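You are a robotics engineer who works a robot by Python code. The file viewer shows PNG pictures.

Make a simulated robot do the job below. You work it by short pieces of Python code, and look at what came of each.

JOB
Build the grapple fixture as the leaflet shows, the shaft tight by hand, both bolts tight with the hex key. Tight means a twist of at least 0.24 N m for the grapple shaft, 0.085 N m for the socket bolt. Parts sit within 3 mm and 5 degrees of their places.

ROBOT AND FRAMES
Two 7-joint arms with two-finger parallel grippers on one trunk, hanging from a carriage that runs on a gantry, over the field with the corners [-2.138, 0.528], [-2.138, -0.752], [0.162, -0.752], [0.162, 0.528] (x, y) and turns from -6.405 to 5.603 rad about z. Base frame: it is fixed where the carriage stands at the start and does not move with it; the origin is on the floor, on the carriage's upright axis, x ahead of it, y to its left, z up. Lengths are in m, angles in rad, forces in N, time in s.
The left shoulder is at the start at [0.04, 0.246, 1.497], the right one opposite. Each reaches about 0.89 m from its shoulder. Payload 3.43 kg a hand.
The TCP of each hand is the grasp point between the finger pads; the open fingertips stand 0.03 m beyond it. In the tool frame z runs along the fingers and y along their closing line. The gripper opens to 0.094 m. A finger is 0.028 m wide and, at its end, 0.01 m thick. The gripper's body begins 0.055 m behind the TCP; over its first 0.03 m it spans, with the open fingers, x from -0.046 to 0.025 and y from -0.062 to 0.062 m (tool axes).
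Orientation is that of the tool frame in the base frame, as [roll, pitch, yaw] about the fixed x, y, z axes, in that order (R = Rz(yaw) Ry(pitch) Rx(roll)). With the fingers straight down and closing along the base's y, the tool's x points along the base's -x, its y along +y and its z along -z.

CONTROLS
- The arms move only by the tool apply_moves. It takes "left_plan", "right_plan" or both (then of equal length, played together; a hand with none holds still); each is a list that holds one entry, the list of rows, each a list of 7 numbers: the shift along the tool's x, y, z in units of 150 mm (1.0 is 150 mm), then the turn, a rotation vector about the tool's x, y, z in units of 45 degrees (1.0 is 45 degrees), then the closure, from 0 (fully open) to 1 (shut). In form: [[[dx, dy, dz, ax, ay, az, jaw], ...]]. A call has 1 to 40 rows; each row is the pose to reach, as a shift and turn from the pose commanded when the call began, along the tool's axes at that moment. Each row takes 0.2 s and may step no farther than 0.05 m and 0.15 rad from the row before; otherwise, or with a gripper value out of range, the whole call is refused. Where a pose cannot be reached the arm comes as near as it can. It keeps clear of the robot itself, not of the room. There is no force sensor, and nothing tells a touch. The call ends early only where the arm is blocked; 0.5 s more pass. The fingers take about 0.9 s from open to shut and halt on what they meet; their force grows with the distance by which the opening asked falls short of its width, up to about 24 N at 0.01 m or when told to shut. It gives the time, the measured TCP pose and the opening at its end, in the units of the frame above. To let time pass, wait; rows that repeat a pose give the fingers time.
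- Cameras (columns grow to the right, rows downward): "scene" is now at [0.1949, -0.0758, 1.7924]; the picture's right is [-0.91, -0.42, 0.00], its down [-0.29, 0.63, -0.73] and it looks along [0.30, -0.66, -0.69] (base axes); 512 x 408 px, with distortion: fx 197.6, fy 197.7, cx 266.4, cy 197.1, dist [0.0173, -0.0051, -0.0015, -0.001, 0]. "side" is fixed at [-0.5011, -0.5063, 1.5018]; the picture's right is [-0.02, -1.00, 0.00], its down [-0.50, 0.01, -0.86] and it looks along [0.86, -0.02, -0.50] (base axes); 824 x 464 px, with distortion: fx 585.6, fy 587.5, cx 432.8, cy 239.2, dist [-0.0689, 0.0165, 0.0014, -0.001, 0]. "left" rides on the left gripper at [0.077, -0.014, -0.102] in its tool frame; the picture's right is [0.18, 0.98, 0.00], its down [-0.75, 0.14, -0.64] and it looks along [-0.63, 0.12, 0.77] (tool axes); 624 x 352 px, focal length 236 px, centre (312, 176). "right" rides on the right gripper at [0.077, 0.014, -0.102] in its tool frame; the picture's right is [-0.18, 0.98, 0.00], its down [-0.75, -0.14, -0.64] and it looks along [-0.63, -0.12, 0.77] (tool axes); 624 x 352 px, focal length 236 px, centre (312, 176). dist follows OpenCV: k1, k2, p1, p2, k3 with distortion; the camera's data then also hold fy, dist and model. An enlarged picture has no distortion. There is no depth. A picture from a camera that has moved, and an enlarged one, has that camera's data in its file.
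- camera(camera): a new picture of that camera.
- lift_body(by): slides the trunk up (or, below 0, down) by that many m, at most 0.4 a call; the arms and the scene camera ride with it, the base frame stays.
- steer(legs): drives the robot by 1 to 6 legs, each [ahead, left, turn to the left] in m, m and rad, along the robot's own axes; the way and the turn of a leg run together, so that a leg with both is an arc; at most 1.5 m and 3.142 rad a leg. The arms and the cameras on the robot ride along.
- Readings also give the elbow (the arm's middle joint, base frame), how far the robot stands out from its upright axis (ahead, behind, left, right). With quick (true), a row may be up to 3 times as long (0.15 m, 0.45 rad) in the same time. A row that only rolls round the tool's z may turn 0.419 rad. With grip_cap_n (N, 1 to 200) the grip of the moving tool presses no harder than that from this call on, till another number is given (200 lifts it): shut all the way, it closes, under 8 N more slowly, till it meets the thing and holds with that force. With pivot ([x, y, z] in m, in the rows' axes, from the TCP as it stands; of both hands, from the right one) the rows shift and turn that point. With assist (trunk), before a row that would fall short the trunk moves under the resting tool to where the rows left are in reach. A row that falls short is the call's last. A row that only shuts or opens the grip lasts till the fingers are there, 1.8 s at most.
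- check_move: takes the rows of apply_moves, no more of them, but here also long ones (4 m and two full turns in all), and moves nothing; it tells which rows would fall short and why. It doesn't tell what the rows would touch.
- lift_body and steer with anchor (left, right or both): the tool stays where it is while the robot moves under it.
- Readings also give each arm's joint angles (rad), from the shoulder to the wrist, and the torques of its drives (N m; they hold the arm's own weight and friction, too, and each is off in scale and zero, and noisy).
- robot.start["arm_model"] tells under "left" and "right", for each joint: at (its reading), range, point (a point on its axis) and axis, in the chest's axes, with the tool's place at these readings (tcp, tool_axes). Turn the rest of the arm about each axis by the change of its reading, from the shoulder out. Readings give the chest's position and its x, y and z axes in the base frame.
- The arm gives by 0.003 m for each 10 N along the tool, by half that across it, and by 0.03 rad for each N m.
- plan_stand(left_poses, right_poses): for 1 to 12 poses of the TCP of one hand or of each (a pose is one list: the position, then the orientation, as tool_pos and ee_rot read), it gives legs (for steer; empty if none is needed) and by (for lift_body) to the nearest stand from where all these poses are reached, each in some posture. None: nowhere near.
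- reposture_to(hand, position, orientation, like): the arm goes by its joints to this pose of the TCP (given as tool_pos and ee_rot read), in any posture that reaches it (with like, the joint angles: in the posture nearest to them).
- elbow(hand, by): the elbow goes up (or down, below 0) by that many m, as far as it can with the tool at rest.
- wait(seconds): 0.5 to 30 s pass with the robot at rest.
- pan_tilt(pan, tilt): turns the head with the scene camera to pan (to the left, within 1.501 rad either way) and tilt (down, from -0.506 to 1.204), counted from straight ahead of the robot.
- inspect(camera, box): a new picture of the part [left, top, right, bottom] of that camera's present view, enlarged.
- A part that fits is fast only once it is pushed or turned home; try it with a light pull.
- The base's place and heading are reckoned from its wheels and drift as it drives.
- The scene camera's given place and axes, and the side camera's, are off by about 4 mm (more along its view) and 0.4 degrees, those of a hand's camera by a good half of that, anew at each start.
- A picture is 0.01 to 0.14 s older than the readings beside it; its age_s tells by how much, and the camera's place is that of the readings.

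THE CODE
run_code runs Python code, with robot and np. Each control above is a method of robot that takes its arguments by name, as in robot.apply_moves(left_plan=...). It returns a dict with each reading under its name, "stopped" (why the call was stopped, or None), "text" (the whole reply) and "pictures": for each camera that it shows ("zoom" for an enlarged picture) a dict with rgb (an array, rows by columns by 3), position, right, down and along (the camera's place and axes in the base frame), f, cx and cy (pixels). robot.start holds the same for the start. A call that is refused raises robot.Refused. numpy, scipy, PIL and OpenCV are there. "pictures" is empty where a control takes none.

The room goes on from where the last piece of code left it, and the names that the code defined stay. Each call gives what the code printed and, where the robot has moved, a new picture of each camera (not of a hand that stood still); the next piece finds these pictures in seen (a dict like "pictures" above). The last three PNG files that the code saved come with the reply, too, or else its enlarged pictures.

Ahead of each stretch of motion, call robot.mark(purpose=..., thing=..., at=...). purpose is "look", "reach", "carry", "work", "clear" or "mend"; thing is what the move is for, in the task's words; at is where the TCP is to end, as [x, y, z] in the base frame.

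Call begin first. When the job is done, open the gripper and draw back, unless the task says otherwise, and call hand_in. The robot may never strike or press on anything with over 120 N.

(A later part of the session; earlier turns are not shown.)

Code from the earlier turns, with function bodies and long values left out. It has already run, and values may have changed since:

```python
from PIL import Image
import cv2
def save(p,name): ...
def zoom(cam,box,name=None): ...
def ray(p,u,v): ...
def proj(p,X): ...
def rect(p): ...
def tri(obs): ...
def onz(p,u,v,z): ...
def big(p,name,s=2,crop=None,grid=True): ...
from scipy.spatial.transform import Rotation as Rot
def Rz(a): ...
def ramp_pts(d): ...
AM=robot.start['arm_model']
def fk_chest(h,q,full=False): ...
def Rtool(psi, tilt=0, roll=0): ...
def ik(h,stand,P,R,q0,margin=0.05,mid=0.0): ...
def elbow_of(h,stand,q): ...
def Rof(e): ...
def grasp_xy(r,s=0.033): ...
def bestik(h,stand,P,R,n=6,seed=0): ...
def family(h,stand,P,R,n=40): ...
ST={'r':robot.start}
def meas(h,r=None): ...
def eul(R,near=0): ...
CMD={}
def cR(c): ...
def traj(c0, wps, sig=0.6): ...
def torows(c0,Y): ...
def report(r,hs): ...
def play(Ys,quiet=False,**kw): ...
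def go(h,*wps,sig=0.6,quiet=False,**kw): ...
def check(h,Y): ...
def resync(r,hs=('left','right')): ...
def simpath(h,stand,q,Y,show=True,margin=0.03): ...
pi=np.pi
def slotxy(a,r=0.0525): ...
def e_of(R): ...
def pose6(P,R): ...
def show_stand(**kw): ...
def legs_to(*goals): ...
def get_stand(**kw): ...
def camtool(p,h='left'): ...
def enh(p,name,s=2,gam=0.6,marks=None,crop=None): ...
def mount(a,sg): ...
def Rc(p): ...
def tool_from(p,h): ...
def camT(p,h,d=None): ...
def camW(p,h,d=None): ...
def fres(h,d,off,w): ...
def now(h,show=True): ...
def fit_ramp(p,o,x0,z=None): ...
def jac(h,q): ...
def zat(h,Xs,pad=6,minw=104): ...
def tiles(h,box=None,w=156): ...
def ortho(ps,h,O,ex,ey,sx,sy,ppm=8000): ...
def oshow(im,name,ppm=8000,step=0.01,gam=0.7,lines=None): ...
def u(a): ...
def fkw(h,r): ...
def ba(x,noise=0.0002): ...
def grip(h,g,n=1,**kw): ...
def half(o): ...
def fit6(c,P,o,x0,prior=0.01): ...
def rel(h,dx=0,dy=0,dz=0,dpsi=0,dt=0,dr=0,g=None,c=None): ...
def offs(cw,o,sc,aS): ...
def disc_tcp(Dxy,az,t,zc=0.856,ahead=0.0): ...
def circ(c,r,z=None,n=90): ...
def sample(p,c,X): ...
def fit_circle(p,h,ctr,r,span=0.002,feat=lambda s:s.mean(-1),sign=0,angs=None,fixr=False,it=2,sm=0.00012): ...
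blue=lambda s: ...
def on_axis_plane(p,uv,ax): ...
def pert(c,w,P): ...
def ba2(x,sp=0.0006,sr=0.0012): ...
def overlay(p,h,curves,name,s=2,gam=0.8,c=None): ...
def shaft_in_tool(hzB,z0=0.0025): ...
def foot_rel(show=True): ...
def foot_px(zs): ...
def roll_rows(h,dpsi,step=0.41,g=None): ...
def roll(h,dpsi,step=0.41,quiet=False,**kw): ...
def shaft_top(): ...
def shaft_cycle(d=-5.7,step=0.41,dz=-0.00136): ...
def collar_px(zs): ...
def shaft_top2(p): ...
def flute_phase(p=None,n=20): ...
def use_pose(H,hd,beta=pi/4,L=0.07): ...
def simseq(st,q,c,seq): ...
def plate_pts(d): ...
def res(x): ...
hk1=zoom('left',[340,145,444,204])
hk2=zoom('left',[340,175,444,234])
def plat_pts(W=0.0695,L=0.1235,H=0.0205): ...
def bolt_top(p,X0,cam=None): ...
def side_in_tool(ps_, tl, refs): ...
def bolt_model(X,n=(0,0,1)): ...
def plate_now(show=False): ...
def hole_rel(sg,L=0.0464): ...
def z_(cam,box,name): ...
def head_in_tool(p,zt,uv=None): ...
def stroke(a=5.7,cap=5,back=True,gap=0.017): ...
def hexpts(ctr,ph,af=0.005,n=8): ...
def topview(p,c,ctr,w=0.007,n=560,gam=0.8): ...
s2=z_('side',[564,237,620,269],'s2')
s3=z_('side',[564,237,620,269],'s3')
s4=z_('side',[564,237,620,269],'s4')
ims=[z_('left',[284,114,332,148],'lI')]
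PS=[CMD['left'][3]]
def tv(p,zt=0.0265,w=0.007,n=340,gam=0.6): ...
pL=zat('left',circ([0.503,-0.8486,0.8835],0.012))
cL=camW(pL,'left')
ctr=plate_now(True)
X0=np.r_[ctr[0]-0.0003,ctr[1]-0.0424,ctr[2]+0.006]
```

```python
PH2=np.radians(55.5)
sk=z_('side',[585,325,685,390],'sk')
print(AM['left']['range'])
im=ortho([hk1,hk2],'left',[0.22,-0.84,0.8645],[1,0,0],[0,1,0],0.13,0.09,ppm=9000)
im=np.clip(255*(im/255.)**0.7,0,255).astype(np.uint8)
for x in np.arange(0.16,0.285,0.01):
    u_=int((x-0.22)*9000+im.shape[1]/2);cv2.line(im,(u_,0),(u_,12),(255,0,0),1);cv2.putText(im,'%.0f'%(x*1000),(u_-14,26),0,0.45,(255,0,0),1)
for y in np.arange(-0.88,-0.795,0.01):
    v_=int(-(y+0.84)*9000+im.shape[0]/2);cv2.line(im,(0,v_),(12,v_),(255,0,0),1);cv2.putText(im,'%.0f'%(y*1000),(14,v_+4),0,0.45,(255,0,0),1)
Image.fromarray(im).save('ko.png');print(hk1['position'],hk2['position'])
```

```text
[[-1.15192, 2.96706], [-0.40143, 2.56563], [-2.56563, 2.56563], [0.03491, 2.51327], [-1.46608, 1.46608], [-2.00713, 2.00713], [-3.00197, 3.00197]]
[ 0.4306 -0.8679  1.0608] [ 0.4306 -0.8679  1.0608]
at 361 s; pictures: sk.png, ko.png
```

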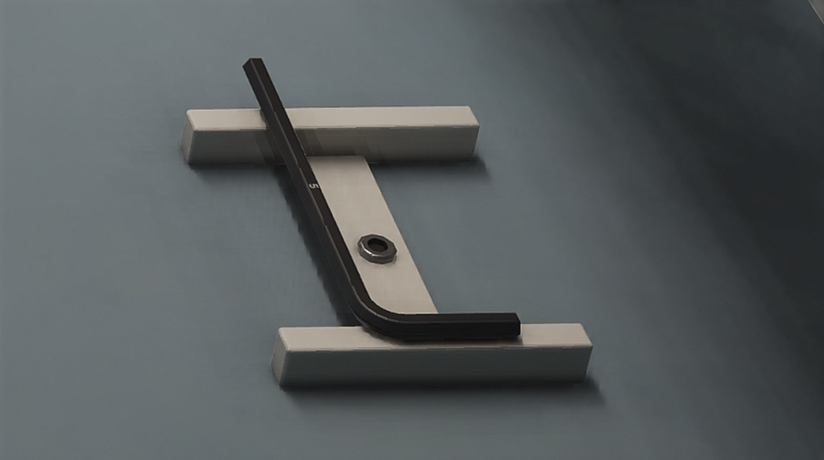

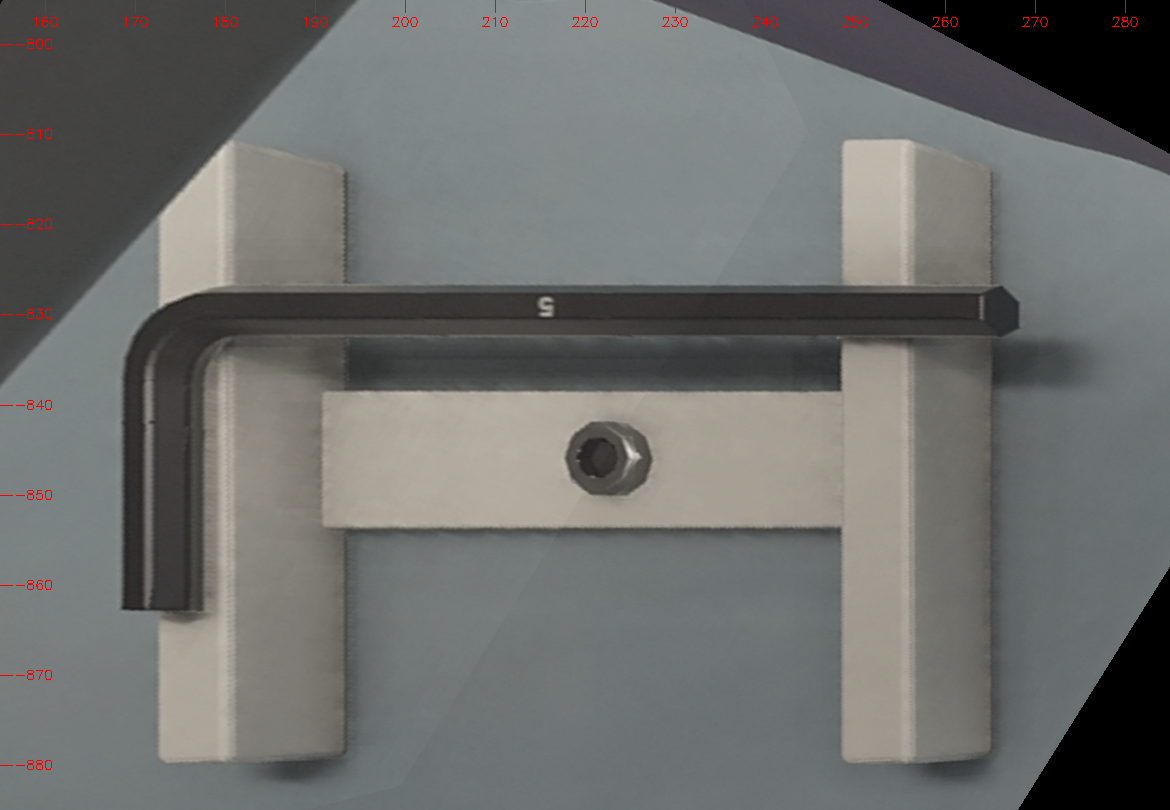

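```python
H1=np.array([0.5032,-0.7643]);H2=np.array([0.503,-0.8486])
TIP=np.array([0.048,0,0.080])
def kpose(H,hd,z=0.880,beta=pi/4,tip=None):
    tip=TIP if tip is None else tip
    return np.array([*(np.r_[H,z]-Rtool(hd,beta)@tip),hd,beta,0,0])
rg=np.array(AM['left']['range'])
def marg(q): return np.minimum(q-rg[:,0],rg[:,1]-q)
def orbit(st,q,H,hd0,hd1,show=False):
    last=hd0
    for hd in np.arange(hd0,hd1-1e-6,-np.radians(5)):
        c=kpose(H,hd);q2,e=ik('left',st,c[:3],cR(c),q,margin=0.04)
        if e>1e-3: break
        q=q2;last=hd
        if show and round(np.degrees(hd0-hd))%20==0: print('     ',round(np.degrees(hd)-360),q.round(2),elbow_of('left',st,q)[3].round(2))
    return q,last
q0=np.array(ST['r']['left_joint angles']);c0=CMD['left'].copy()
pick=np.array([0.1759,-0.830,0.8866,pi,-pi/4,0,0.02])
for st in [(-0.226,-0.727,-1.574,1.471),(-0.226,-0.727,-1.574,1.56),(-0.226,-0.727,-1.574,1.62),(-0.15,-0.727,-1.574,1.56),(-0.15,-0.727,-1.574,1.62)]:
    print(st)
    q,c=simseq(st,q0,c0,[('up',rel('left',dz=0.06)),('hov',rel('left',dz=0.05,c=pick)),('pick',pick),('up',rel('left',dz=0.06,c=pick)),('H2',kpose(H2,2*pi+np.radians(-34.5),0.92))])
    qq,last=orbit(st,q,H2,2*pi+np.radians(-34.5),2*pi+np.radians(-155),True);print('   end',np.degrees(last)-360,qq.round(2))
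```

```text
(-0.226, -0.727, -1.574, 1.471)
    up [-0.16  1.7  -1.18  1.37 -0.24  0.32 -2.62] 0.0001 [ 0.36 -0.78  1.48] 0.15
    hov [-0.76  0.01 -0.18  1.99  1.44 -0.67 -2.7 ] 0.0002 [ 0.02 -0.56  1.2 ] 0.17
    pick [-0.71  0.02 -0.18  1.8   1.32 -0.66 -2.51] 0.0001 [ 0.02 -0.57  1.19] 0.26
    up [-0.77 -0.02 -0.17  2.03  1.44 -0.65 -2.74] 0.0001 [ 0.01 -0.55  1.21] 0.16
    H2 [ 1.15  0.61  2.36  1.76  0.84 -1.2  -2.8 ] 0.0312 [ 0.23 -1.    1.34] 0.78
      -34 [ 1.13  0.69  2.53  1.66  0.66 -1.15 -2.79] [ 0.25 -0.98  1.34]
      -54 [ 0.73  0.51  2.29  1.47  0.99 -1.46 -2.83] [ 0.21 -0.94  1.25]
      -74 [ 0.45  0.48  2.1   1.26  0.99 -1.72 -2.81] [ 0.2  -0.88  1.21]
      -94 [ 0.29  0.55  2.01  1.03  0.84 -1.86 -2.83] [ 0.22 -0.84  1.21]
      -114 [ 0.19  0.68  1.94  0.74  0.65 -1.9  -2.88] [ 0.26 -0.8   1.23]
      -134 [ 0.08  0.9   1.96  0.29  0.34 -1.8  -2.83] [ 0.3  -0.77  1.28]
   end -134.4999999999999 [ 0.08  0.9   1.96  0.29  0.34 -1.8  -2.83]
(-0.226, -0.727, -1.574, 1.56)
    up [-0.14  1.4  -1.07  1.06 -0.38  0.31 -2.8 ] 0.0001 [ 0.35 -0.77  1.47] 0.21
    hov [-0.59  0.29 -0.49  1.6   1.44 -0.88 -2.21] 0.0001 [ 0.1  -0.61  1.27] 0.28
    pick [-0.53  0.25 -0.48  1.38  1.26 -0.83 -2.  ] 0.0001 [ 0.09 -0.63  1.26] 0.4
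    up [-0.62  0.25 -0.43  1.64  1.44 -0.84 -2.28] 0.0001 [ 0.09 -0.6   1.27] 0.27
    H2 [ 0.82  0.35  2.54  1.54 -0.23 -1.16 -1.65] 0.0002 [ 0.15 -0.98  1.33] 0.78
      -34 [ 0.65  0.27  2.52  1.37 -0.43 -1.03 -1.37] [ 0.13 -0.94  1.29]
      -54 [ 0.49  0.35  2.52  1.21 -0.56 -1.26 -1.45] [ 0.15 -0.89  1.27]
      -74 [ 0.32  0.46  2.5   0.97 -0.62 -1.43 -1.56] [ 0.19 -0.84  1.27]
      -94 [ 0.1   0.59  2.43  0.59 -0.59 -1.48 -1.72] [ 0.23 -0.77  1.29]
   end -104.49999999999991 [-0.06  0.73  2.41  0.26 -0.42 -1.42 -1.95]
(-0.226, -0.727, -1.574, 1.62)
    up [ 0.14  0.89 -2.54  0.06  0.72  0.55 -1.5 ] 0.0119 [ 0.27 -0.78  1.39] -0.27
    hov [ 0.1  -0.17  0.18  0.06  1.22  0.05 -1.8 ] 0.1453 [-0.03 -0.83  1.29] -0.24
    pick [ 0.09 -0.12  0.18  0.06  1.09  0.05 -1.8 ] 0.1002 [-0.02 -0.83  1.29] -0.32
    up [ 0.1  -0.17  0.18  0.06  1.25  0.05 -1.8 ] 0.1114 [-0.03 -0.83  1.29] -0.23
    H2 [ 0.61  0.28  2.54  1.29 -0.43 -0.98 -1.38] 0.1529 [ 0.13 -0.93  1.34] 0.77
      -34 [ 0.48  0.27  2.51  1.09 -0.47 -0.84 -1.31] [ 0.13 -0.89  1.32]
      -54 [ 0.3   0.35  2.49  0.88 -0.59 -1.03 -1.38] [ 0.15 -0.84  1.31]
      -74 [ 0.06  0.5   2.46  0.5  -0.6  -1.12 -1.55] [ 0.2  -0.76  1.33]
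   end -79.49999999999994 [-0.02  0.57  2.47  0.34 -0.54 -1.11 -1.66]
(-0.15, -0.727, -1.574, 1.56)
    up [-0.15  1.5  -1.14  1.39 -0.28  0.1  -2.65] 0.0001 [ 0.43 -0.77  1.51] 0.07
    hov [-0.61 -0.03 -0.37  1.58  1.44 -0.6  -2.39] 0.0001 [ 0.08 -0.6   1.27] 0.23
    pick [-0.53 -0.04 -0.34  1.35  1.31 -0.58 -2.21] 0.0001 [ 0.07 -0.62  1.25] 0.31
    up [-0.63 -0.05 -0.34  1.63  1.44 -0.57 -2.44] 0.0002 [ 0.07 -0.59  1.27] 0.22
    H2 [ 0.66  0.04  2.51  1.68 -0.85 -1.05 -0.89] 0.0189 [ 0.13 -0.96  1.28] 0.7
      -34 [ 0.6   0.04  2.5   1.54 -0.78 -0.96 -0.96] [ 0.13 -0.94  1.27]
      -54 [ 0.43  0.16  2.53  1.35 -1.11 -1.17 -0.91] [ 0.17 -0.88  1.25]
      -74 [ 0.25  0.3   2.52  1.06 -1.37 -1.34 -0.89] [ 0.21 -0.82  1.25]
      -94 [ 0.07  0.45  2.47  0.7  -1.39 -1.45 -1.03] [ 0.26 -0.76  1.26]
      -114 [-0.09  0.61  2.34  0.34 -1.15 -1.48 -1.4 ] [ 0.31 -0.72  1.3 ]
      -134 [-0.08  0.74  2.18  0.16 -0.63 -1.58 -2.05] [ 0.34 -0.73  1.33]
   end -144.49999999999986 [ 0.01  0.78  2.    0.18 -0.14 -1.64 -2.57]
(-0.15, -0.727, -1.574, 1.62)
    up [-0.12  1.29 -1.09  1.15 -0.34  0.12 -2.77] 0.0001 [ 0.41 -0.77  1.5 ] 0.26
    hov [-0.42  0.17 -0.7   1.25  1.44 -0.88 -1.99] 0.0 [ 0.13 -0.65  1.3 ] 0.31
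    pick [-0.34  0.1  -0.66  0.99  1.23 -0.81 -1.76] 0.0002 [ 0.11 -0.68  1.29] 0.43
    up [-0.47  0.12 -0.6   1.31  1.44 -0.79 -2.08] 0.0002 [ 0.12 -0.64  1.31] 0.29
    H2 [ 0.59  0.06  2.54  1.46 -0.74 -0.93 -1.05] 0.0001 [ 0.13 -0.93  1.33] 0.69
      -34 [ 0.51  0.07  2.53  1.29 -0.68 -0.83 -1.1 ] [ 0.14 -0.91  1.31]
      -54 [ 0.34  0.16  2.5   1.11 -0.89 -1.02 -1.14] [ 0.17 -0.85  1.3 ]
      -74 [ 0.16  0.28  2.45  0.84 -1.   -1.17 -1.23] [ 0.21 -0.8   1.3 ]
      -94 [-0.03  0.45  2.36  0.46 -0.93 -1.24 -1.47] [ 0.26 -0.74  1.33]
      -114 [-0.06  0.66  2.35  0.17 -0.2  -1.38 -2.31] [ 0.32 -0.73  1.37]
   end -114.49999999999991 [-0.06  0.66  2.35  0.17 -0.2  -1.38 -2.31]
at 361 s; pictures: none, as the robot has not moved
```

```python
def lean(P,az,beta,spin,g=0,near=None):
    # tool leaning by beta toward azimuth az, spun to heading 'spin' about its own axis
    R=Rot.from_rotvec(beta*np.array([np.sin(az),-np.cos(az),0])).as_matrix()@Rtool(spin,0,0)
    return np.r_[P,eul(R,spin if near is None else near),g]
print(cR(lean([0,0,0],0,pi/4,pi)).round(3),cR(pick).round(3),lean([0,0,0],-0.6,pi/4,2*pi-0.6))
def ltraj(L0,wps,sig=0.6):
    # poses as [x,y,z,spin,lean_x,lean_y,gap]
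    Y=traj(L0,wps,sig);return np.array([toC(y) for y in Y])
def toC(y): return lean(y[:3],np.arctan2(y[5],y[4]),np.hypot(y[4],y[5]),y[3],y[6])
def toL(c):
    R=cR(c);z=R[:,2];beta=np.arccos(-z[2]);az=np.arctan2(z[1],z[0])
    R0=Rot.from_rotvec(-beta*np.array([np.sin(az),-np.cos(az),0])).as_matrix()@R
    return np.r_[c[:3],eul(R0,c[3])[0],beta*np.cos(az),beta*np.sin(az),c[6]]
def simL(st,q,c,seq):
    for n,w in seq:
        Y=ltraj(toL(c),[(toL(w),)]);Q,e=simpath('left',st,q,Y);q=Q[-1];c=np.array(w,float)
        print('   ',n,q.round(2),round(e,4),elbow_of('left',st,q)[3].round(2),'minmarg',np.array([marg(x) for x in Q]).min(0).round(2))
    return q,c
for st in [(-0.226,-0.727,-1.574,1.471),(-0.226,-0.727,-1.574,1.54),(-0.15,-0.727,-1.574,1.56)]:
    print(st)
    q,c=simL(st,q0,c0,[('up',rel('left',dz=0.06)),('hov',rel('left',dz=0.05,c=pick)),('pick',pick),('up',rel('left',dz=0.06,c=pick)),('H2',kpose(H2,2*pi+np.radians(-34.5),0.92))])
    qq,last=orbit(st,q,H2,2*pi+np.radians(-34.5),2*pi+np.radians(-155),True);print('   end',np.degrees(last)-360,qq.round(2))
```

```text
[[ 0.707 -0.     0.707]
 [-0.    -1.    -0.   ]
 [ 0.707  0.    -0.707]] [[ 0.707 -0.     0.707]
 [-0.    -1.    -0.   ]
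 [ 0.707  0.    -0.707]] [0.     0.     0.     5.6832 0.7854 0.     0.    ]
(-0.226, -0.727, -1.574, 1.471)
    up [-0.16  1.7  -1.18  1.37 -0.24  0.32 -2.62] 0.0001 [ 0.36 -0.78  1.48] minmarg [1.   0.86 1.39 1.14 1.15 1.68 0.3 ]
    hov [-0.61  0.71 -0.32  2.01 -1.27 -1.87  0.39] 0.0002 [ 0.23 -0.64  1.24] minmarg [0.53 0.81 1.29 0.42 0.03 0.14 0.41]
    pick [-0.38  0.75 -0.62  1.79 -1.36 -1.78  0.65] 0.0 [ 0.24 -0.7   1.22] minmarg [0.56 1.11 1.95 0.52 0.11 0.14 2.35]
    up [-0.65  0.69 -0.27  2.05 -1.27 -1.88  0.34] 0.0001 [ 0.23 -0.63  1.24] minmarg [0.5  1.09 1.99 0.46 0.12 0.12 2.38]
    H2 [ 1.05  1.87 -2.54  1.79  0.56 -0.55  2.09] 0.108 [ 0.35 -0.68  1.49] minmarg [0.5  0.7  0.03 0.42 0.05 0.13 0.03]
      -34 [ 0.8   1.63 -2.49  1.66  0.68 -0.64  2.29] [ 0.36 -0.75  1.45]
      -54 [ 0.61  1.53 -2.53  1.47  0.99 -0.41  2.13] [ 0.36 -0.77  1.43]
      -74 [ 0.39  1.41 -2.53  1.18  1.23 -0.23  2.09] [ 0.35 -0.77  1.4 ]
      -94 [ 0.01  1.26 -2.32  0.71  1.43 -0.09  2.17] [ 0.34 -0.75  1.35]
      -114 [-0.51  1.05 -0.84  0.33  1.1   1.11  1.78] [ 0.3 -0.7  1.3]
      -134 [-0.3   1.08 -0.81  0.22  0.38  1.53  0.96] [ 0.31 -0.74  1.29]
   end -134.4999999999999 [-0.3   1.08 -0.81  0.22  0.38  1.53  0.96]
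(-0.226, -0.727, -1.574, 1.54)
    up [-0.15  1.48 -1.09  1.14 -0.34  0.31 -2.74] 0.0001 [ 0.35 -0.77  1.48] minmarg [1.   1.09 1.44 0.85 1.05 1.67 0.13]
    hov [-0.07  0.99 -1.33  1.84  0.02 -1.63 -0.21] 0.0001 [ 0.29 -0.76  1.33] minmarg [0.86 1.02 1.24 0.63 1.12 0.37 0.29]
    pick [-0.03  0.88 -1.37  1.64  0.02 -1.54 -0.19] 0.0 [ 0.26 -0.77  1.3 ] minmarg [1.08 1.29 1.19 0.69 1.44 0.38 2.79]
    up [-0.08  1.01 -1.31  1.88  0.02 -1.65 -0.21] 0.0 [ 0.29 -0.76  1.33] minmarg [1.07 1.3  1.2  0.63 1.44 0.36 2.79]
    H2 [-0.    1.52 -1.72  1.56  0.68 -0.66  2.35] 0.0001 [ 0.36 -0.76  1.49] minmarg [1.07 1.04 0.74 0.6  0.78 0.36 0.65]
      -34 [-0.    1.4  -1.72  1.42  0.66 -0.65  2.39] [ 0.35 -0.76  1.45]
      -54 [-0.06  1.34 -1.82  1.22  0.92 -0.4   2.19] [ 0.34 -0.75  1.43]
      -74 [-0.14  1.23 -1.88  0.89  1.12 -0.14  2.14] [ 0.33 -0.74  1.4 ]
      -94 [-0.41  0.94 -1.13  0.3   1.09  0.66  1.97] [ 0.28 -0.69  1.33]
      -114 [-0.27  0.94 -0.65  0.18  0.1   1.33  0.84] [ 0.28 -0.73  1.33]
   end -114.49999999999991 [-0.27  0.94 -0.65  0.18  0.1   1.33  0.84]
(-0.15, -0.727, -1.574, 1.56)
    up [-0.15  1.5  -1.14  1.39 -0.28  0.1  -2.65] 0.0001 [ 0.43 -0.77  1.51] minmarg [1.   1.07 1.42 1.12 1.15 1.88 0.26]
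    hov [ 0.03  0.8  -1.48  1.75  0.16 -1.75 -0.26] 0.0 [ 0.32 -0.78  1.3 ] minmarg [0.89 1.06 1.08 0.64 1.12 0.26 0.38]
    pick [ 0.02  0.69 -1.47  1.54  0.15 -1.64 -0.26] 0.0001 [ 0.29 -0.78  1.28] minmarg [1.18 1.1  1.08 0.78 1.31 0.27 2.74]
    up [ 0.04  0.81 -1.49  1.79  0.16 -1.77 -0.26] 0.0 [ 0.32 -0.78  1.31] minmarg [1.18 1.11 1.08 0.72 1.31 0.24 2.74]
    H2 [ 0.28  1.42 -2.06  1.68  0.84 -0.84  2.21] 0.0 [ 0.43 -0.78  1.48] minmarg [1.19 1.14 0.33 0.63 0.61 0.24 0.79]
      -34 [ 0.26  1.31 -2.06  1.54  0.79 -0.85  2.31] [ 0.42 -0.78  1.45]
      -54 [ 0.2   1.26 -2.18  1.37  1.05 -0.61  2.09] [ 0.41 -0.78  1.43]
      -74 [ 0.14  1.2  -2.27  1.13  1.2  -0.37  1.99] [ 0.4  -0.77  1.41]
      -94 [ 0.02  1.09 -2.31  0.75  1.34 -0.18  2.02] [ 0.39 -0.75  1.38]
      -114 [-0.36  0.92 -1.23  0.31  1.16  0.82  1.75] [ 0.35 -0.7   1.34]
      -134 [-0.26  0.92 -0.97  0.24  0.62  1.35  1.08] [ 0.35 -0.73  1.34]
   end -144.49999999999986 [-0.12  0.94 -1.07  0.18  0.13  1.47  0.56]
at 361 s; pictures: none, as the robot has not moved
```

```python
def simQ(st,q,c,seq):
    out=[];mm=9;emax=0;dq=0
    for w in seq:
        Y=ltraj(toL(c),[(toL(w),)]);Q,e=simpath('left',st,q,Y);dq=max(dq,np.abs(np.diff(np.r_[[q],Q],axis=0)).max());q=Q[-1];c=np.array(w,float)
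        mm=min(mm,np.array([marg(x) for x in Q]).min());emax=max(emax,e);out.append(q)
    return out,mm,emax,dq
def smooth_range(st,q,H,hd0):
    last=hd0;c=kpose(H,hd0);q,e=ik('left',st,c[:3],cR(c),q)
    for hd in np.arange(hd0,2*pi-np.radians(165),-np.radians(5))[1:]:
        c=kpose(H,hd);q2,e=ik('left',st,c[:3],cR(c),q,margin=0.04)
        if e>1e-3 or np.abs(q2-q).max()>0.17 or marg(q2).min()<0.08: break
        q=q2;last=hd
    return round(np.degrees(last)-360),q
h2=2*pi+np.radians(-34.5);h1=2*pi+np.radians(-48.7)
for x in (-0.226,-0.17,-0.12,-0.07):
  for zc in (1.47,1.52,1.57,1.62):
    st=(x,-0.727,-1.574,zc)
    c=rel('left',dz=0.06);qs,e=ik('left',st,c[:3],cR(c),q0)
    o,mm,e,dq=simQ(st,qs,c,[rel('left',dz=0.04,c=pick),pick,rel('left',dz=0.04,c=pick),kpose(H2,h2,0.92)])
    r2,qe=smooth_range(st,o[-1],H2,h2);r1,_=smooth_range(st,o[-1],H1,h1)
    print(x,zc,'pick',o[1].round(2),'marg %.2f e %.4f dq %.2f'%(mm,e,dq),'H2 start',o[-1].round(2),'to',r2,'H1 to',r1)
```

```text
-0.226 1.47 pick [-0.39  0.75 -0.61  1.8  -1.36 -1.79  0.65] marg 0.03 e 0.1077 dq 1.43 H2 start [ 1.05  1.87 -2.53  1.79  0.55 -0.55  2.09] to -34 H1 to -49
-0.226 1.52 pick [-0.06  0.92 -1.28  1.72 -0.27 -1.58  0.02] marg 0.33 e 0.0002 dq 0.19 H2 start [ 0.45  1.58 -2.17  1.63  0.69 -0.66  2.33] to -84 H1 to -74
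-0.226 1.57 pick [-0.06  0.79 -1.4   1.49  0.42 -1.47 -0.54] marg 0.21 e 0.0002 dq 0.17 H2 start [-0.94  1.33 -0.57  1.47  0.59 -0.55  2.15] to -89 H1 to -74
-0.226 1.62 pick [-0.19  0.56 -1.18  1.17  0.76 -1.26 -0.99] marg 0.09 e 0.0001 dq 0.16 H2 start [-0.86  0.6   0.27  1.31  0.17 -0.22  1.28] to -79 H1 to -74
-0.17 1.47 pick [-0.4   0.64 -0.63  1.82 -1.19 -1.91  0.48] marg 0.03 e 0.1065 dq 1.39 H2 start [ 0.91  1.79 -2.51  1.93  0.74 -0.7   2.02] to -34 H1 to -49
-0.17 1.52 pick [-0.07  0.8  -1.25  1.71 -0.36 -1.69  0.08] marg 0.03 e 0.0865 dq 1.34 H2 start [ 0.76  1.55 -2.52  1.77  0.82 -0.79  2.2 ] to -34 H1 to -49
-0.17 1.57 pick [ 0.01  0.7  -1.49  1.49  0.35 -1.58 -0.43] marg 0.34 e 0.0002 dq 0.17 H2 start [-0.4   1.41 -1.28  1.61  0.75 -0.74  2.17] to -94 H1 to -84
-0.17 1.62 pick [-0.09  0.51 -1.37  1.17  0.72 -1.39 -0.84] marg 0.21 e 0.0001 dq 0.15 H2 start [-0.94  0.86 -0.16  1.44  0.5  -0.42  1.59] to -99 H1 to -94
-0.12 1.47 pick [-0.16  0.75 -1.14  1.88 -0.38 -1.89  0.04] marg 0.03 e 0.0980 dq 1.49 H2 start [ 0.81  1.69 -2.53  2.03  0.97 -0.83  1.9 ] to -34 H1 to -49
-0.12 1.52 pick [-0.08  0.68 -1.22  1.68 -0.44 -1.78  0.14] marg 0.03 e 0.0779 dq 1.40 H2 start [ 0.7   1.48 -2.52  1.87  1.   -0.91  2.06] to -34 H1 to -49
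-0.12 1.57 pick [ 0.04  0.6  -1.53  1.47  0.31 -1.66 -0.38] marg 0.25 e 0.0002 dq 0.16 H2 start [ 0.02  1.37 -1.79  1.7   0.91 -0.88  2.09] to -109 H1 to -84
-0.12 1.62 pick [-0.03  0.43 -1.47  1.15  0.7  -1.48 -0.77] marg 0.30 e 0.0001 dq 0.17 H2 start [-0.79  1.05 -0.62  1.53  0.73 -0.63  1.76] to -119 H1 to -94
-0.07 1.47 pick [ 0.94 -0.   -2.54  1.7  -1.44 -0.41  2.14] marg 0.03 e 0.0899 dq 0.94 H2 start [ 1.22  1.49 -2.54  2.2  -0.4  -1.45  2.97] to -34 H1 to -49
-0.07 1.52 pick [-0.08  0.55 -1.2   1.63 -0.5  -1.86  0.18] marg 0.03 e 0.0819 dq 0.27 H2 start [ 1.03  1.29 -2.54  2.01 -0.15 -1.4   2.97] to -34 H1 to -49
-0.07 1.57 pick [ 0.06  0.5  -1.56  1.43  0.29 -1.72 -0.34] marg 0.06 e 0.0002 dq 0.15 H2 start [ 0.43  1.26 -2.32  1.77  1.12 -1.05  2.02] to -59 H1 to -49
-0.07 1.62 pick [-0.    0.33 -1.53  1.09  0.69 -1.55 -0.73] marg 0.14 e 0.0000 dq 0.17 H2 start [-0.53  1.11 -1.06  1.6   0.93 -0.8   1.77] to -154 H1 to -104
at 361 s; pictures: none, as the robot has not moved
```

```python
def manifold(st,c,q,step=0.06,n=120):
    q,e=ik('left',st,c[:3],cR(c),q,margin=0.06)
    if e>1e-3: return []
    out=[q]
    for sg in (1,-1):
        qq=q.copy();v0=None;part=[]
        for i in range(n):
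            v=np.linalg.svd(jac('left',qq))[2][-1]
            if v0 is None: v=v*np.sign(v[0])*sg
            elif v@v0<0: v=-v
            v0=v;q2,e=ik('left',st,c[:3],cR(c),qq+step*v,margin=0.0)
            if e>1e-3 or marg(q2).min()<0.06: break
            qq=q2;part.append(qq)
        out=(out+part) if sg>0 else (part[::-1]+out)
    return out
for st in [(-0.07,-0.727,-1.574,1.62),(-0.02,-0.727,-1.574,1.62)]:
  for nm,H in (('H1',H1),('H2',H2)):
    print(st,nm)
    for hd in (25,11,-10,-35,-60,-90,-120,-150):
        c=kpose(H,2*pi+np.radians(hd));M=[]
        for seed in ([-0.5,1.1,-1.0,1.6,0.9,-0.8,1.8],[-0.9,0.6,0.2,1.3,0.2,-0.2,1.3],[-0.3,0.9,-0.8,0.8,0.5,1.2,1.0]):
            M=manifold(st,c,np.array(seed))
            if M: break
        if not M: print('  ',hd,'none');continue
        b=max(M,key=lambda q:marg(q).min())
        print('  ',hd,'from',M[0].round(2),'best',b.round(2),'%.2f'%marg(b).min(),elbow_of('left',st,b)[3].round(2),'to',M[-1].round(2))
```

```text
(-0.07, -0.727, -1.574, 1.62) H1
   25 from [-0.19 -0.33  0.99  1.46  0.73 -0.45  0.44] best [-0.62  0.26  0.06  1.42  0.92 -1.02  1.31] 0.53 [ 0.26 -0.6   1.34] to [-0.63  0.85 -0.39  1.51 -0.24 -1.29  2.94]
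   11 from [-0.37 -0.33  0.88  1.52  0.53 -0.41  0.49] best [-0.64  0.9  -0.62  1.54  0.35 -1.21  2.46] 0.51 [ 0.43 -0.65  1.43] to [-0.48  1.03 -0.84  1.55 -0.01 -1.23  2.92]
   -10 from [-0.52 -0.34  0.92  1.55  0.16 -0.27  0.44] best [-0.43  1.03 -1.19  1.49  0.73 -1.07  2.28] 0.72 [ 0.45 -0.7   1.43] to [ 0.17  1.1  -1.95  1.54  0.34 -1.21  2.94]
   -35 from [-0.43 -0.34  1.33  1.45 -0.49 -0.15  0.07] best [-0.67  0.92 -0.98  1.36  0.98 -0.6   1.77] 0.48 [ 0.43 -0.64  1.43] to [ 0.28  0.93 -2.5   1.36  1.   -1.15  2.49]
   -60 from [ 0.08  0.04  2.5   1.07 -1.32 -0.92 -0.82] best [-0.71  0.92 -1.    1.19  1.01 -0.19  1.61] 0.44 [ 0.43 -0.63  1.44] to [ 0.07  0.89 -2.48  1.07  1.32 -0.87  2.13]
   -90 from [-0.35  0.25  1.88  0.58 -1.4  -0.57 -0.85] best [-0.68  0.89 -1.    0.88  1.    0.34  1.46] 0.47 [ 0.42 -0.64  1.43] to [-0.15  0.82 -2.47  0.58  1.4  -0.55  2.05]
   -120 from [-0.29  0.76 -0.31  0.1  -0.99  1.16 -0.47] best [-0.59  0.84 -0.83  0.59  0.74  0.95  1.08] 0.56 [ 0.41 -0.65  1.41] to [-0.41  0.64 -0.91  0.13  0.99  1.14  1.36]
   -150 from [-0.16  0.8  -1.04  0.12 -0.38  1.43 -0.11] best [-0.33  0.91 -0.97  0.42  0.01  1.29  0.24] 0.39 [ 0.43 -0.71  1.4 ] to [-0.25  0.77 -1.08  0.13  0.38  1.42  0.58]
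(-0.07, -0.727, -1.574, 1.62) H2
   25 from [-0.42  0.78 -0.35  1.43 -0.4  -1.37  2.91] best [-0.46  0.51 -0.24  1.37  0.77 -1.3   1.68] 0.69 [ 0.34 -0.66  1.34] to [ 0.09 -0.33  1.14  1.37  0.79 -0.31  0.22]
   11 from [-0.14 -0.34  0.94  1.46  0.64 -0.38  0.3 ] best [-0.5   0.83 -0.53  1.49  0.28 -1.27  2.32] 0.65 [ 0.41 -0.68  1.4 ] to [-0.35  0.96 -0.72  1.5  -0.24 -1.28  2.92]
   -10 from [-0.35 -0.33  0.89  1.53  0.28 -0.33  0.3 ] best [-0.38  1.   -0.99  1.51  0.56 -1.11  2.21] 0.77 [ 0.45 -0.71  1.42] to [ 0.18  1.12 -1.7   1.54  0.09 -1.19  2.93]
   -35 from [-0.35 -0.34  1.19  1.5  -0.32 -0.25  0.05] best [-0.54  0.97 -0.95  1.43  0.85 -0.7   1.75] 0.61 [ 0.44 -0.68  1.43] to [ 0.5   0.99 -2.48  1.45  0.74 -1.12  2.56]
   -60 from [ 0.31  0.    2.5   1.22 -1.17 -0.99 -0.96] best [-0.56  1.01 -1.03  1.3   0.9  -0.3   1.59] 0.57 [ 0.45 -0.67  1.44] to [ 0.3   0.97 -2.47  1.23  1.16 -0.81  2.1 ]
   -90 from [ 0.13  0.23  2.48  0.85 -1.31 -1.32 -1.18] best [-0.55  1.02 -1.05  1.06  0.87  0.22  1.42] 0.60 [ 0.45 -0.68  1.44] to [ 0.13  0.93 -2.47  0.86  1.3  -0.43  1.94]
   -120 from [-0.17  0.78 -0.04  0.11 -1.18  0.82 -0.62] best [-0.44  0.98 -1.03  0.75  0.72  0.77  1.16] 0.71 [ 0.44 -0.69  1.42] to [-0.26  0.69 -1.34  0.1   1.18  0.84  1.69]
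   -150 from [ 0.04  0.81 -1.14  0.12 -0.54  1.37 -0.14] best [-0.17  0.98 -1.07  0.52 -0.02  1.2   0.33] 0.48 [ 0.44 -0.75  1.41] to [-0.09  0.76 -1.23  0.1   0.53  1.38  0.82]
(-0.02, -0.727, -1.574, 1.62) H1
   25 from [-0.6   0.81 -0.48  1.58 -0.15 -1.4   2.93] best [-0.63  0.52 -0.37  1.49  0.94 -1.27  1.73] 0.52 [ 0.38 -0.61  1.36] to [-0.36 -0.33  0.69  1.5   0.89 -0.51  0.6 ]
   11 from [-0.51 -0.34  0.63  1.56  0.69 -0.42  0.6 ] best [-0.55  0.88 -0.81  1.58  0.54 -1.31  2.38] 0.60 [ 0.47 -0.66  1.41] to [-0.41  0.99 -0.95  1.61  0.04 -1.35  2.93]
   -10 from [-0.67 -0.33  0.63  1.6   0.36 -0.26  0.56] best [-0.16  1.01 -1.59  1.55  0.81 -1.24  2.37] 0.63 [ 0.5  -0.74  1.41] to [ 0.2   1.03 -1.99  1.6   0.37 -1.33  2.92]
   -35 from [-0.72 -0.33  0.85  1.55 -0.16 -0.04  0.33] best [-0.74  0.8  -0.85  1.43  1.05 -0.56  1.55] 0.41 [ 0.45 -0.61  1.42] to [ 0.26  0.86 -2.49  1.4   1.17 -1.24  2.31]
   -60 from [ 0.09 -0.08  2.49  1.17 -1.4  -0.83 -0.76] best [-0.73  0.88 -0.99  1.29  1.06 -0.23  1.48] 0.41 [ 0.47 -0.62  1.43] to [ 0.01  0.87 -2.33  1.17  1.4  -0.84  1.9 ]
   -90 from [-0.4   0.06  1.67  0.87 -1.41 -0.37 -0.69] best [-0.7   0.91 -1.04  1.07  1.01  0.23  1.34] 0.45 [ 0.48 -0.63  1.44] to [-0.17  0.89 -2.17  0.88  1.4  -0.35  1.73]
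   -120 from [-0.5   0.57  0.81  0.34 -1.4   0.22 -0.93] best [-0.59  0.94 -1.1   0.82  0.92  0.68  1.14] 0.55 [ 0.48 -0.66  1.43] to [-0.34  0.77 -1.93  0.32  1.4   0.21  1.73]
   -150 from [-0.1   0.77 -0.87  0.1  -1.07  1.27 -0.77] best [-0.43  1.02 -1.13  0.76  0.49  1.03  0.61] 0.72 [ 0.5  -0.7   1.43] to [-0.3   0.69 -1.25  0.1   1.07  1.27  1.18]
(-0.02, -0.727, -1.574, 1.62) H2
   25 from [-0.42  0.74 -0.41  1.5  -0.35 -1.47  2.92] best [-0.43  0.57 -0.47  1.43  0.86 -1.42  1.79] 0.59 [ 0.4  -0.67  1.34] to [-0.12 -0.33  0.77  1.4   0.98 -0.42  0.44]
   11 from [-0.29 -0.34  0.66  1.5   0.8  -0.41  0.44] best [-0.46  0.71 -0.64  1.5   0.78 -1.32  1.89] 0.69 [ 0.43 -0.67  1.37] to [-0.33  0.91 -0.77  1.56 -0.19 -1.39  2.91]
   -10 from [-0.49 -0.34  0.64  1.58  0.45 -0.32  0.4 ] best [-0.22  0.98 -1.25  1.56  0.69 -1.24  2.2 ] 0.77 [ 0.49 -0.73  1.41] to [ 0.19  1.06 -1.7   1.6   0.09 -1.31  2.93]
   -35 from [-0.57 -0.34  0.84  1.58 -0.08 -0.18  0.23] best [-0.62  0.84 -0.82  1.49  0.94 -0.68  1.51] 0.52 [ 0.46 -0.64  1.41] to [ 0.49  0.92 -2.48  1.51  0.85 -1.23  2.45]
   -60 from [ 0.31 -0.12  2.49  1.31 -1.26 -0.91 -0.88] best [-0.61  0.95 -0.98  1.4   0.94 -0.34  1.44] 0.53 [ 0.49 -0.66  1.43] to [ 0.31  0.91 -2.5   1.31  1.26 -0.91  1.97]
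   -90 from [-0.18 -0.    1.8   1.03 -1.39 -0.62 -0.68] best [-0.56  1.03 -1.08  1.21  0.89  0.11  1.32] 0.57 [ 0.5  -0.68  1.44] to [ 0.18  0.94 -2.47  1.06  1.33 -0.45  1.76]
   -120 from [-0.4   0.42  1.09  0.62 -1.4  -0.17 -0.79] best [-0.44  1.06 -1.15  0.99  0.76  0.57  1.1 ] 0.70 [ 0.51 -0.7   1.44] to [ 0.09  0.9  -2.49  0.65  1.37 -0.07  1.72]
   -150 from [ 0.07  0.78 -0.86  0.1  -1.14  1.13 -0.73] best [-0.31  1.09 -1.03  0.87  0.12  0.97  0.42] 0.84 [ 0.51 -0.73  1.44] to [-0.14  0.72 -1.5   0.1   1.15  1.13  1.39]
at 361 s; pictures: none, as the robot has not moved
```

```python
h2=2*pi+np.radians(25.5);h1=2*pi+np.radians(11.3)
for zc in (1.58,1.62):
  for xs in (-0.06,-0.03):
    print('=====',zc,xs)
    st=(-0.226,-0.727,-1.574,zc);c=rel('left',dz=zc-1.4714)
    q,c=simL(st,q0,c,[('hov',rel('left',dz=0.04,c=pick)),('pick',pick),('up',rel('left',dz=0.05,c=pick))])
    st=(xs,-0.727,-1.574,zc);c[0]+=xs+0.226
    q,c=simL(st,q,c,[('H1 hov',kpose(H1,h1,0.93)),('H1',kpose(H1,h1))])
    qq,last=orbit(st,q,H1,h1,2*pi+np.radians(-140),True);print('   end',np.degrees(last)-360,qq.round(2))
    c=kpose(H1,last)
    q,c=simL(st,qq,c,[('up',kpose(H1,last,0.93)),('mid',kpose((H1+H2)/2,2*pi-1.1,0.94)),('H2 hov',kpose(H2,h2,0.93)),('H2',kpose(H2,h2))])
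    qq,last=orbit(st,q,H2,h2,2*pi+np.radians(-130),True);print('   end',np.degrees(last)-360,qq.round(2))
    c=kpose(H2,last)
    q,c=simL(st,qq,c,[('up',kpose(H2,last,0.93)),('hov',rel('left',dz=0.04,c=pick)),('pick',pick)])
```

```text
inmarg [0.34 1.15 1.13 0.68 0.09 0.45 1.6 ]
    H1 [-0.77  0.62 -0.42  1.67  1.08 -1.16  1.54] 0.0001 [ 0.4  -0.59  1.36] minmarg [0.34 1.02 2.09 0.69 0.17 0.75 1.46]
      11 [-0.77  0.62 -0.42  1.67  1.08 -1.16  1.54] [ 0.4  -0.59  1.36]
      -9 [-0.85  0.72 -0.53  1.67  1.06 -0.91  1.52] [ 0.43 -0.59  1.39]
      -29 [-0.9   0.82 -0.64  1.63  1.05 -0.64  1.48] [ 0.45 -0.59  1.41]
      -49 [-0.92  0.9  -0.74  1.53  1.04 -0.36  1.43] [ 0.47 -0.6   1.43]
      -69 [-0.91  0.97 -0.83  1.41  1.03 -0.09  1.38] [ 0.48 -0.62  1.43]
      -89 [-0.86  1.02 -0.91  1.26  1.01  0.19  1.3 ] [ 0.49 -0.63  1.44]
      -109 [-0.78  1.06 -0.99  1.11  0.97  0.47  1.2 ] [ 0.5  -0.65  1.43]
      -129 [-0.65  1.09 -1.09  0.98  0.9   0.72  1.05] [ 0.5  -0.67  1.43]
   end -138.69999999999982 [-0.57  1.12 -1.17  0.93  0.84  0.84  0.95]
    up [-0.67  1.29 -1.19  1.16  0.94  0.73  0.97] 0.0001 [ 0.53 -0.7   1.48] minmarg [0.49 1.27 1.38 0.92 0.53 1.18 2.03]
    mid [-0.81  1.23 -1.07  1.71  1.2  -0.38  1.41] 0.0 [ 0.53 -0.68  1.47] minmarg [0.35 1.16 1.37 0.8  0.27 1.29 1.59]
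    H2 hov [-0.65  0.65  0.03  1.81 -0.68 -1.64  2.95] 0.0001 [ 0.42 -0.63  1.35] minmarg [0.32 1.05 1.5  0.52 0.28 0.36 0.03]
    H2 [-0.53  0.73 -0.21  1.64 -0.52 -1.53  2.97] 0.0002 [ 0.44 -0.67  1.34] minmarg [0.52 1.06 2.36 0.72 0.8  0.38 0.03]
      26 [-0.53  0.73 -0.21  1.64 -0.51 -1.53  2.96] [ 0.44 -0.67  1.34]
      6 [-0.37  1.06 -0.79  1.73 -0.23 -1.4   2.96] [ 0.5  -0.72  1.4 ]
      -14 [ 0.33  1.16 -1.94  1.75  0.35 -1.33  2.73] [ 0.52 -0.81  1.42]
      -34 [ 0.53  1.02 -2.51  1.64  1.06 -1.21  2.23] [ 0.49 -0.84  1.4 ]
      -54 [ 0.39  1.01 -2.53  1.51  1.33 -0.94  1.88] [ 0.49 -0.82  1.39]
      -74 [ 0.31  1.04 -2.53  1.37  1.38 -0.64  1.73] [ 0.5  -0.8   1.39]
      -94 [ 0.27  1.06 -2.53  1.2   1.38 -0.34  1.65] [ 0.5  -0.79  1.4 ]
      -114 [ 0.23  1.05 -2.53  1.    1.38 -0.07  1.59] [ 0.5  -0.79  1.4 ]
   end -129.49999999999983 [ 0.21  1.03 -2.52  0.81  1.39  0.13  1.57]
    up [ 0.4   1.25 -2.54  1.17  1.28  0.28  1.35] 0.0 [ 0.53 -0.79  1.46] minmarg [1.38 1.32 0.03 0.82 0.08 1.72 1.46]
    hov [ 0.    0.45 -1.37  1.51 -0.23 -1.85  0.03] 0.0002 [ 0.34 -0.78  1.26] minmarg [1.15 0.85 0.03 0.56 0.23 0.16 1.71]
    pick [ 0.04  0.38 -1.41  1.33 -0.23 -1.74  0.05] 0.0002 [ 0.31 -0.78  1.25] minmarg [1.16 0.78 1.16 1.04 1.23 0.18 2.95]
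===== 1.62 -0.06
    hov [-0.08  0.76 -1.38  1.44  0.46 -1.44 -0.59] 0.0001 [ 0.23 -0.75  1.35] minmarg [0.9  1.04 1.18 0.85 1.   0.56 0.31]
    pick [-0.09  0.64 -1.33  1.23  0.42 -1.34 -0.58] 0.0 [ 0.2  -0.75  1.33] minmarg [1.06 1.05 1.2  1.11 1.01 0.58 2.41]
    up [-0.07  0.78 -1.4   1.48  0.48 -1.47 -0.6 ] 0.0001 [ 0.24 -0.76  1.36] minmarg [1.06 1.06 1.17 1.03 0.98 0.54 2.4 ]
    H1 hov [-0.84  0.39 -0.06  1.69  0.97 -0.99  1.28] 0.0002 [ 0.31 -0.56  1.39] minmarg [0.32 0.79 1.17 0.83 0.39 0.54 1.73]
    H1 [-0.73  0.34 -0.07  1.48  0.87 -0.9   1.37] 0.0001 [ 0.3  -0.58  1.36] minmarg [0.33 0.74 2.49 0.85 0.51 1.02 1.63]
      11 [-0.73  0.34 -0.07  1.48  0.87 -0.9   1.37] [ 0.3  -0.58  1.36]
      -9 [-0.86  0.43 -0.15  1.5   0.78 -0.65  1.37] [ 0.32 -0.55  1.39]
      -29 [-0.94  0.54 -0.24  1.46  0.74 -0.38  1.35] [ 0.35 -0.55  1.42]
      -49 [-0.97  0.65 -0.33  1.36  0.73 -0.1   1.31] [ 0.38 -0.56  1.44]
      -69 [-0.95  0.74 -0.42  1.22  0.71  0.19  1.25] [ 0.41 -0.57  1.45]
      -89 [-0.88  0.81 -0.52  1.05  0.69  0.48  1.16] [ 0.42 -0.6   1.44]
      -109 [-0.76  0.86 -0.64  0.85  0.64  0.76  1.03] [ 0.43 -0.62  1.43]
      -129 [-0.59  0.89 -0.81  0.65  0.56  1.03  0.85] [ 0.44 -0.66  1.42]
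   end -138.69999999999982 [-0.48  0.9  -0.92  0.54  0.5   1.14  0.74]
    up [-0.69  1.11 -0.9   0.89  0.67  0.97  0.85] 0.0001 [ 0.48 -0.67  1.47] minmarg [0.47 1.33 1.64 0.55 0.8  0.89 2.15]
    mid [-1.    1.04 -0.63  1.54  0.93 -0.19  1.41] 0.0 [ 0.47 -0.62  1.5 ] minmarg [0.14 1.33 1.67 0.87 0.54 1.05 1.6 ]
    H2 hov [-0.61  0.72 -0.18  1.66  0.1  -1.5   2.39] 0.0 [ 0.41 -0.65  1.39] minmarg [0.12 1.12 1.94 0.7  0.55 0.51 0.62]
    H2 [-0.48  0.69 -0.32  1.46  0.11 -1.4   2.42] 0.0001 [ 0.39 -0.67  1.37] minmarg [0.55 1.09 2.25 0.87 1.36 0.51 0.58]
      26 [-0.48  0.69 -0.32  1.46  0.11 -1.4   2.42] [ 0.39 -0.67  1.37]
      6 [-0.43  0.92 -0.72  1.53  0.25 -1.27  2.45] [ 0.44 -0.7   1.41]
      -14 [-0.23  1.05 -1.26  1.52  0.6  -1.12  2.27] [ 0.47 -0.73  1.43]
      -34 [-0.16  1.06 -1.54  1.44  0.91 -0.89  1.99] [ 0.47 -0.74  1.43]
      -54 [-0.15  1.06 -1.68  1.32  1.04 -0.61  1.83] [ 0.47 -0.74  1.43]
      -74 [-0.15  1.06 -1.78  1.16  1.11 -0.32  1.73] [ 0.47 -0.73  1.43]
      -94 [-0.13  1.02 -1.86  0.93  1.16 -0.04  1.68] [ 0.46 -0.73  1.42]
      -114 [-0.16  0.92 -1.88  0.55  1.24  0.27  1.71] [ 0.44 -0.72  1.4 ]
   end -129.49999999999983 [-0.25  0.82 -1.39  0.32  1.08  0.87  1.47]
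    up [-0.25  0.77 -1.64  0.06  1.44  0.7   1.88] 0.0109 [ 0.4  -0.7   1.36] minmarg [0.9  1.18 0.73 0.03 0.03 1.19 1.12]
    hov [ 0.05 -0.37 -0.24  0.06  1.29 -0.3  -1.61] 0.2062 [ 0.06 -0.81  1.31] minmarg [0.88 0.03 0.14 0.03 0.03 1.38 1.06]
    pick [ 0.05 -0.36 -0.18  0.06  1.24 -0.24 -1.62] 0.0545 [ 0.06 -0.81  1.31] minmarg [1.2  0.03 2.35 0.03 0.19 1.73 1.37]
===== 1.62 -0.03
    hov [-0.08  0.76 -1.38  1.44  0.46 -1.44 -0.59] 0.0001 [ 0.23 -0.75  1.35] minmarg [0.9  1.04 1.18 0.85 1.   0.56 0.31]
    pick [-0.09  0.64 -1.33  1.23  0.42 -1.34 -0.58] 0.0 [ 0.2  -0.75  1.33] minmarg [1.06 1.05 1.2  1.11 1.01 0.58 2.41]
    up [-0.07  0.78 -1.4   1.48  0.48 -1.47 -0.6 ] 0.0001 [ 0.24 -0.76  1.36] minmarg [1.06 1.06 1.17 1.03 0.98 0.54 2.4 ]
    H1 hov [-0.81  0.47 -0.25  1.7   1.14 -1.06  1.29] 0.0001 [ 0.36 -0.57  1.39] minmarg [0.34 0.87 1.17 0.81 0.27 0.54 1.71]
    H1 [-0.72  0.4  -0.24  1.5   0.98 -0.97  1.42] 0.0001 [ 0.34 -0.58  1.36] minmarg [0.35 0.8  2.32 0.83 0.35 0.96 1.58]
      11 [-0.72  0.4  -0.24  1.5   0.98 -0.97  1.42] [ 0.34 -0.58  1.36]
      -9 [-0.83  0.5  -0.33  1.52  0.92 -0.72  1.41] [ 0.37 -0.57  1.39]
      -29 [-0.89  0.61 -0.44  1.48  0.89 -0.47  1.39] [ 0.4  -0.56  1.42]
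      -49 [-0.92  0.71 -0.53  1.39  0.87 -0.2   1.35] [ 0.43 -0.57  1.44]
      -69 [-0.9   0.79 -0.63  1.26  0.86  0.07  1.3 ] [ 0.45 -0.59  1.44]
      -89 [-0.84  0.86 -0.72  1.1   0.84  0.35  1.22] [ 0.46 -0.61  1.44]
      -109 [-0.74  0.9  -0.83  0.93  0.8   0.62  1.11] [ 0.47 -0.63  1.44]
      -129 [-0.6   0.94 -0.96  0.77  0.73  0.87  0.95] [ 0.47 -0.66  1.43]
   end -138.69999999999982 [-0.51  0.95 -1.06  0.7   0.68  0.98  0.85]
    up [-0.64  1.16 -1.08  1.    0.79  0.83  0.9 ] 0.0002 [ 0.52 -0.68  1.48] minmarg [0.52 1.38 1.48 0.71 0.67 1.05 2.1 ]
    mid [-0.86  1.08 -0.87  1.58  1.05 -0.28  1.39] 0.0 [ 0.5  -0.64  1.49] minmarg [0.29 1.3  1.48 0.93 0.41 1.2  1.61]
    H2 hov [-0.59  0.74 -0.26  1.7   0.07 -1.56  2.48] 0.0 [ 0.44 -0.65  1.39] minmarg [0.28 1.14 1.7  0.66 0.42 0.45 0.52]
    H2 [-0.46  0.7  -0.39  1.5   0.08 -1.46  2.52] 0.0001 [ 0.43 -0.68  1.37] minmarg [0.57 1.1  2.17 0.83 1.39 0.46 0.48]
      26 [-0.46  0.7  -0.39  1.5   0.08 -1.46  2.52] [ 0.43 -0.68  1.37]
      6 [-0.35  0.94 -0.86  1.56  0.19 -1.34  2.57] [ 0.48 -0.71  1.41]
      -14 [-0.02  1.05 -1.55  1.56  0.58 -1.23  2.41] [ 0.49 -0.77  1.42]
      -34 [ 0.12  1.02 -1.96  1.47  0.97 -1.05  2.1 ] [ 0.49 -0.78  1.42]
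      -54 [ 0.13  1.   -2.13  1.35  1.16 -0.81  1.9 ] [ 0.49 -0.78  1.41]
      -74 [ 0.13  0.99 -2.25  1.2   1.24 -0.56  1.79] [ 0.49 -0.78  1.41]
      -94 [ 0.12  0.96 -2.36  0.99  1.3  -0.32  1.74] [ 0.48 -0.77  1.41]
      -114 [ 0.07  0.91 -2.43  0.69  1.35 -0.1   1.75] [ 0.47 -0.76  1.4 ]
   end -129.49999999999983 [-0.13  0.81 -2.08  0.27  1.36  0.32  1.78]
    up [-0.25  0.74 -1.64  0.06  1.44  0.72  1.85] 0.0275 [ 0.42 -0.7   1.36] minmarg [0.9  1.14 0.25 0.03 0.03 1.29 1.1 ]
    hov [-0.4  -0.26 -0.44  1.02  1.42 -0.46 -2.09] 0.2103 [ 0.12 -0.67  1.31] minmarg [0.73 0.03 0.16 0.03 0.03 1.37 0.91]
    pick [-0.28 -0.29 -0.37  0.73  1.3  -0.42 -1.91] 0.0001 [ 0.11 -0.71  1.3 ] minmarg [0.77 0.11 2.14 0.7  0.07 1.55 0.94]
at 361 s; pictures: none, as the robot has not moved
```

```python
for zc,xs in ((1.60,-0.04),):
    print('=====',zc,xs)
    st=(-0.226,-0.727,-1.574,zc);c=rel('left',dz=zc-1.4714)
    q,c=simL(st,q0,c,[('hov',rel('left',dz=0.04,c=pick)),('pick',pick),('up',rel('left',dz=0.05,c=pick))])
    st=(xs,-0.727,-1.574,zc);c[0]+=xs+0.226
    q,c=simL(st,q,c,[('H2 hov',kpose(H2,h2,0.91)),('H2',kpose(H2,h2))])
    qq,last=orbit(st,q,H2,h2,2*pi+np.radians(-130),True);print('   end',np.degrees(last)-360,qq.round(2))
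    c=kpose(H2,last)
    q,c=simL(st,qq,c,[('up',kpose(H2,last,0.93)),('mid',kpose((H1+H2)/2,2*pi-1.1,0.94)),('H1 hov',kpose(H1,h1,0.93)),('H1',kpose(H1,h1))])
    qq,last=orbit(st,q,H1,h1,2*pi+np.radians(-140),True);print('   end',np.degrees(last)-360,qq.round(2))
    c=kpose(H1,last)
    q,c=simL(st,qq,c,[('up',kpose(H1,last,0.93)),('hov',rel('left',dz=0.04,c=pick)),('pick',pick)])
```

```text
===== 1.6 -0.04
    hov [-0.05  0.82 -1.41  1.54  0.4  -1.5  -0.52] 0.0 [ 0.25 -0.76  1.35] minmarg [0.9  1.03 1.15 0.8  1.07 0.51 0.31]
    pick [-0.07  0.71 -1.37  1.35  0.37 -1.4  -0.51] 0.0 [ 0.22 -0.76  1.32] minmarg [1.08 1.11 1.16 1.01 1.07 0.53 2.49]
    up [-0.05  0.84 -1.43  1.58  0.41 -1.52 -0.52] 0.0001 [ 0.25 -0.76  1.35] minmarg [1.08 1.13 1.14 0.93 1.05 0.49 2.48]
    H2 hov [-0.43  0.51 -0.36  1.5   1.44 -1.39  1.11] 0.0002 [ 0.36 -0.67  1.31] minmarg [0.69 0.85 1.14 0.91 0.03 0.49 1.89]
    H2 [-0.43  0.4  -0.25  1.41  1.23 -1.27  1.22] 0.0 [ 0.33 -0.67  1.3 ] minmarg [0.72 0.81 2.24 1.03 0.08 0.64 1.78]
      26 [-0.43  0.4  -0.25  1.41  1.23 -1.27  1.22] [ 0.33 -0.67  1.3 ]
      6 [-0.6   0.45 -0.26  1.54  1.03 -1.03  1.25] [ 0.35 -0.62  1.33]
      -14 [-0.75  0.55 -0.3   1.6   0.87 -0.79  1.28] [ 0.38 -0.59  1.36]
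      -34 [-0.85  0.68 -0.37  1.59  0.78 -0.53  1.29] [ 0.41 -0.59  1.4 ]
      -54 [-0.9   0.81 -0.44  1.52  0.74 -0.26  1.27] [ 0.44 -0.6   1.43]
      -74 [-0.9   0.92 -0.52  1.41  0.7   0.02  1.22] [ 0.47 -0.62  1.44]
      -94 [-0.84  1.   -0.61  1.27  0.65  0.31  1.13] [ 0.48 -0.64  1.45]
      -114 [-0.72  1.06 -0.72  1.12  0.57  0.59  0.99] [ 0.49 -0.67  1.45]
   end -129.49999999999983 [-0.58  1.1  -0.84  1.01  0.47  0.79  0.83]
    up [-0.77  1.26 -0.78  1.23  0.6   0.69  0.92] 0.0002 [ 0.52 -0.7   1.5 ] minmarg [0.38 1.3  1.73 1.   0.86 1.23 2.08]
    mid [-1.06  1.07 -0.63  1.65  0.98 -0.23  1.35] 0.0 [ 0.5  -0.63  1.49] minmarg [0.09 1.25 1.79 0.86 0.48 1.34 1.65]
    H1 hov [-0.81  0.86 -0.53  1.79  0.98 -1.31  1.83] 0.0001 [ 0.45 -0.62  1.42] minmarg [0.06 1.26 1.94 0.64 0.49 0.7  1.15]
    H1 [-0.73  0.72 -0.5   1.6   0.85 -1.2   1.86] 0.0001 [ 0.42 -0.61  1.38] minmarg [0.35 1.12 2.04 0.74 0.5  0.71 1.14]
      11 [-0.73  0.72 -0.5   1.6   0.85 -1.2   1.86] [ 0.42 -0.61  1.38]
      -9 [-0.73  0.84 -0.74  1.58  0.99 -0.98  1.76] [ 0.44 -0.62  1.4 ]
      -29 [-0.74  0.9  -0.89  1.52  1.06 -0.71  1.65] [ 0.46 -0.63  1.42]
      -49 [-0.74  0.95 -1.    1.41  1.09 -0.43  1.57] [ 0.47 -0.63  1.43]
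      -69 [-0.71  0.98 -1.1   1.27  1.1  -0.15  1.51] [ 0.47 -0.64  1.43]
      -89 [-0.66  1.   -1.18  1.1   1.1   0.14  1.44] [ 0.47 -0.65  1.43]
      -109 [-0.59  0.99 -1.26  0.89  1.1   0.43  1.37] [ 0.47 -0.66  1.42]
      -129 [-0.49  0.96 -1.31  0.67  1.09  0.74  1.28] [ 0.47 -0.67  1.4 ]
   end -138.69999999999982 [-0.43  0.94 -1.33  0.56  1.06  0.9   1.21]
    up [-0.39  1.18 -1.58  0.92  1.15  0.69  1.19] 0.0001 [ 0.51 -0.71  1.45] minmarg [0.72 1.37 0.99 0.56 0.31 1.14 1.78]
    hov [ 0.09  0.44 -1.61  1.43  0.37 -1.79 -0.39] 0.0001 [ 0.32 -0.8   1.28] minmarg [0.79 0.84 0.77 0.64 0.35 0.22 1.87]
    pick [ 0.05  0.35 -1.56  1.23  0.36 -1.66 -0.4 ] 0.0 [ 0.29 -0.79  1.27] minmarg [1.2  0.76 0.97 1.12 1.1  0.24 2.6 ]
at 361 s; pictures: none, as the robot has not moved
```

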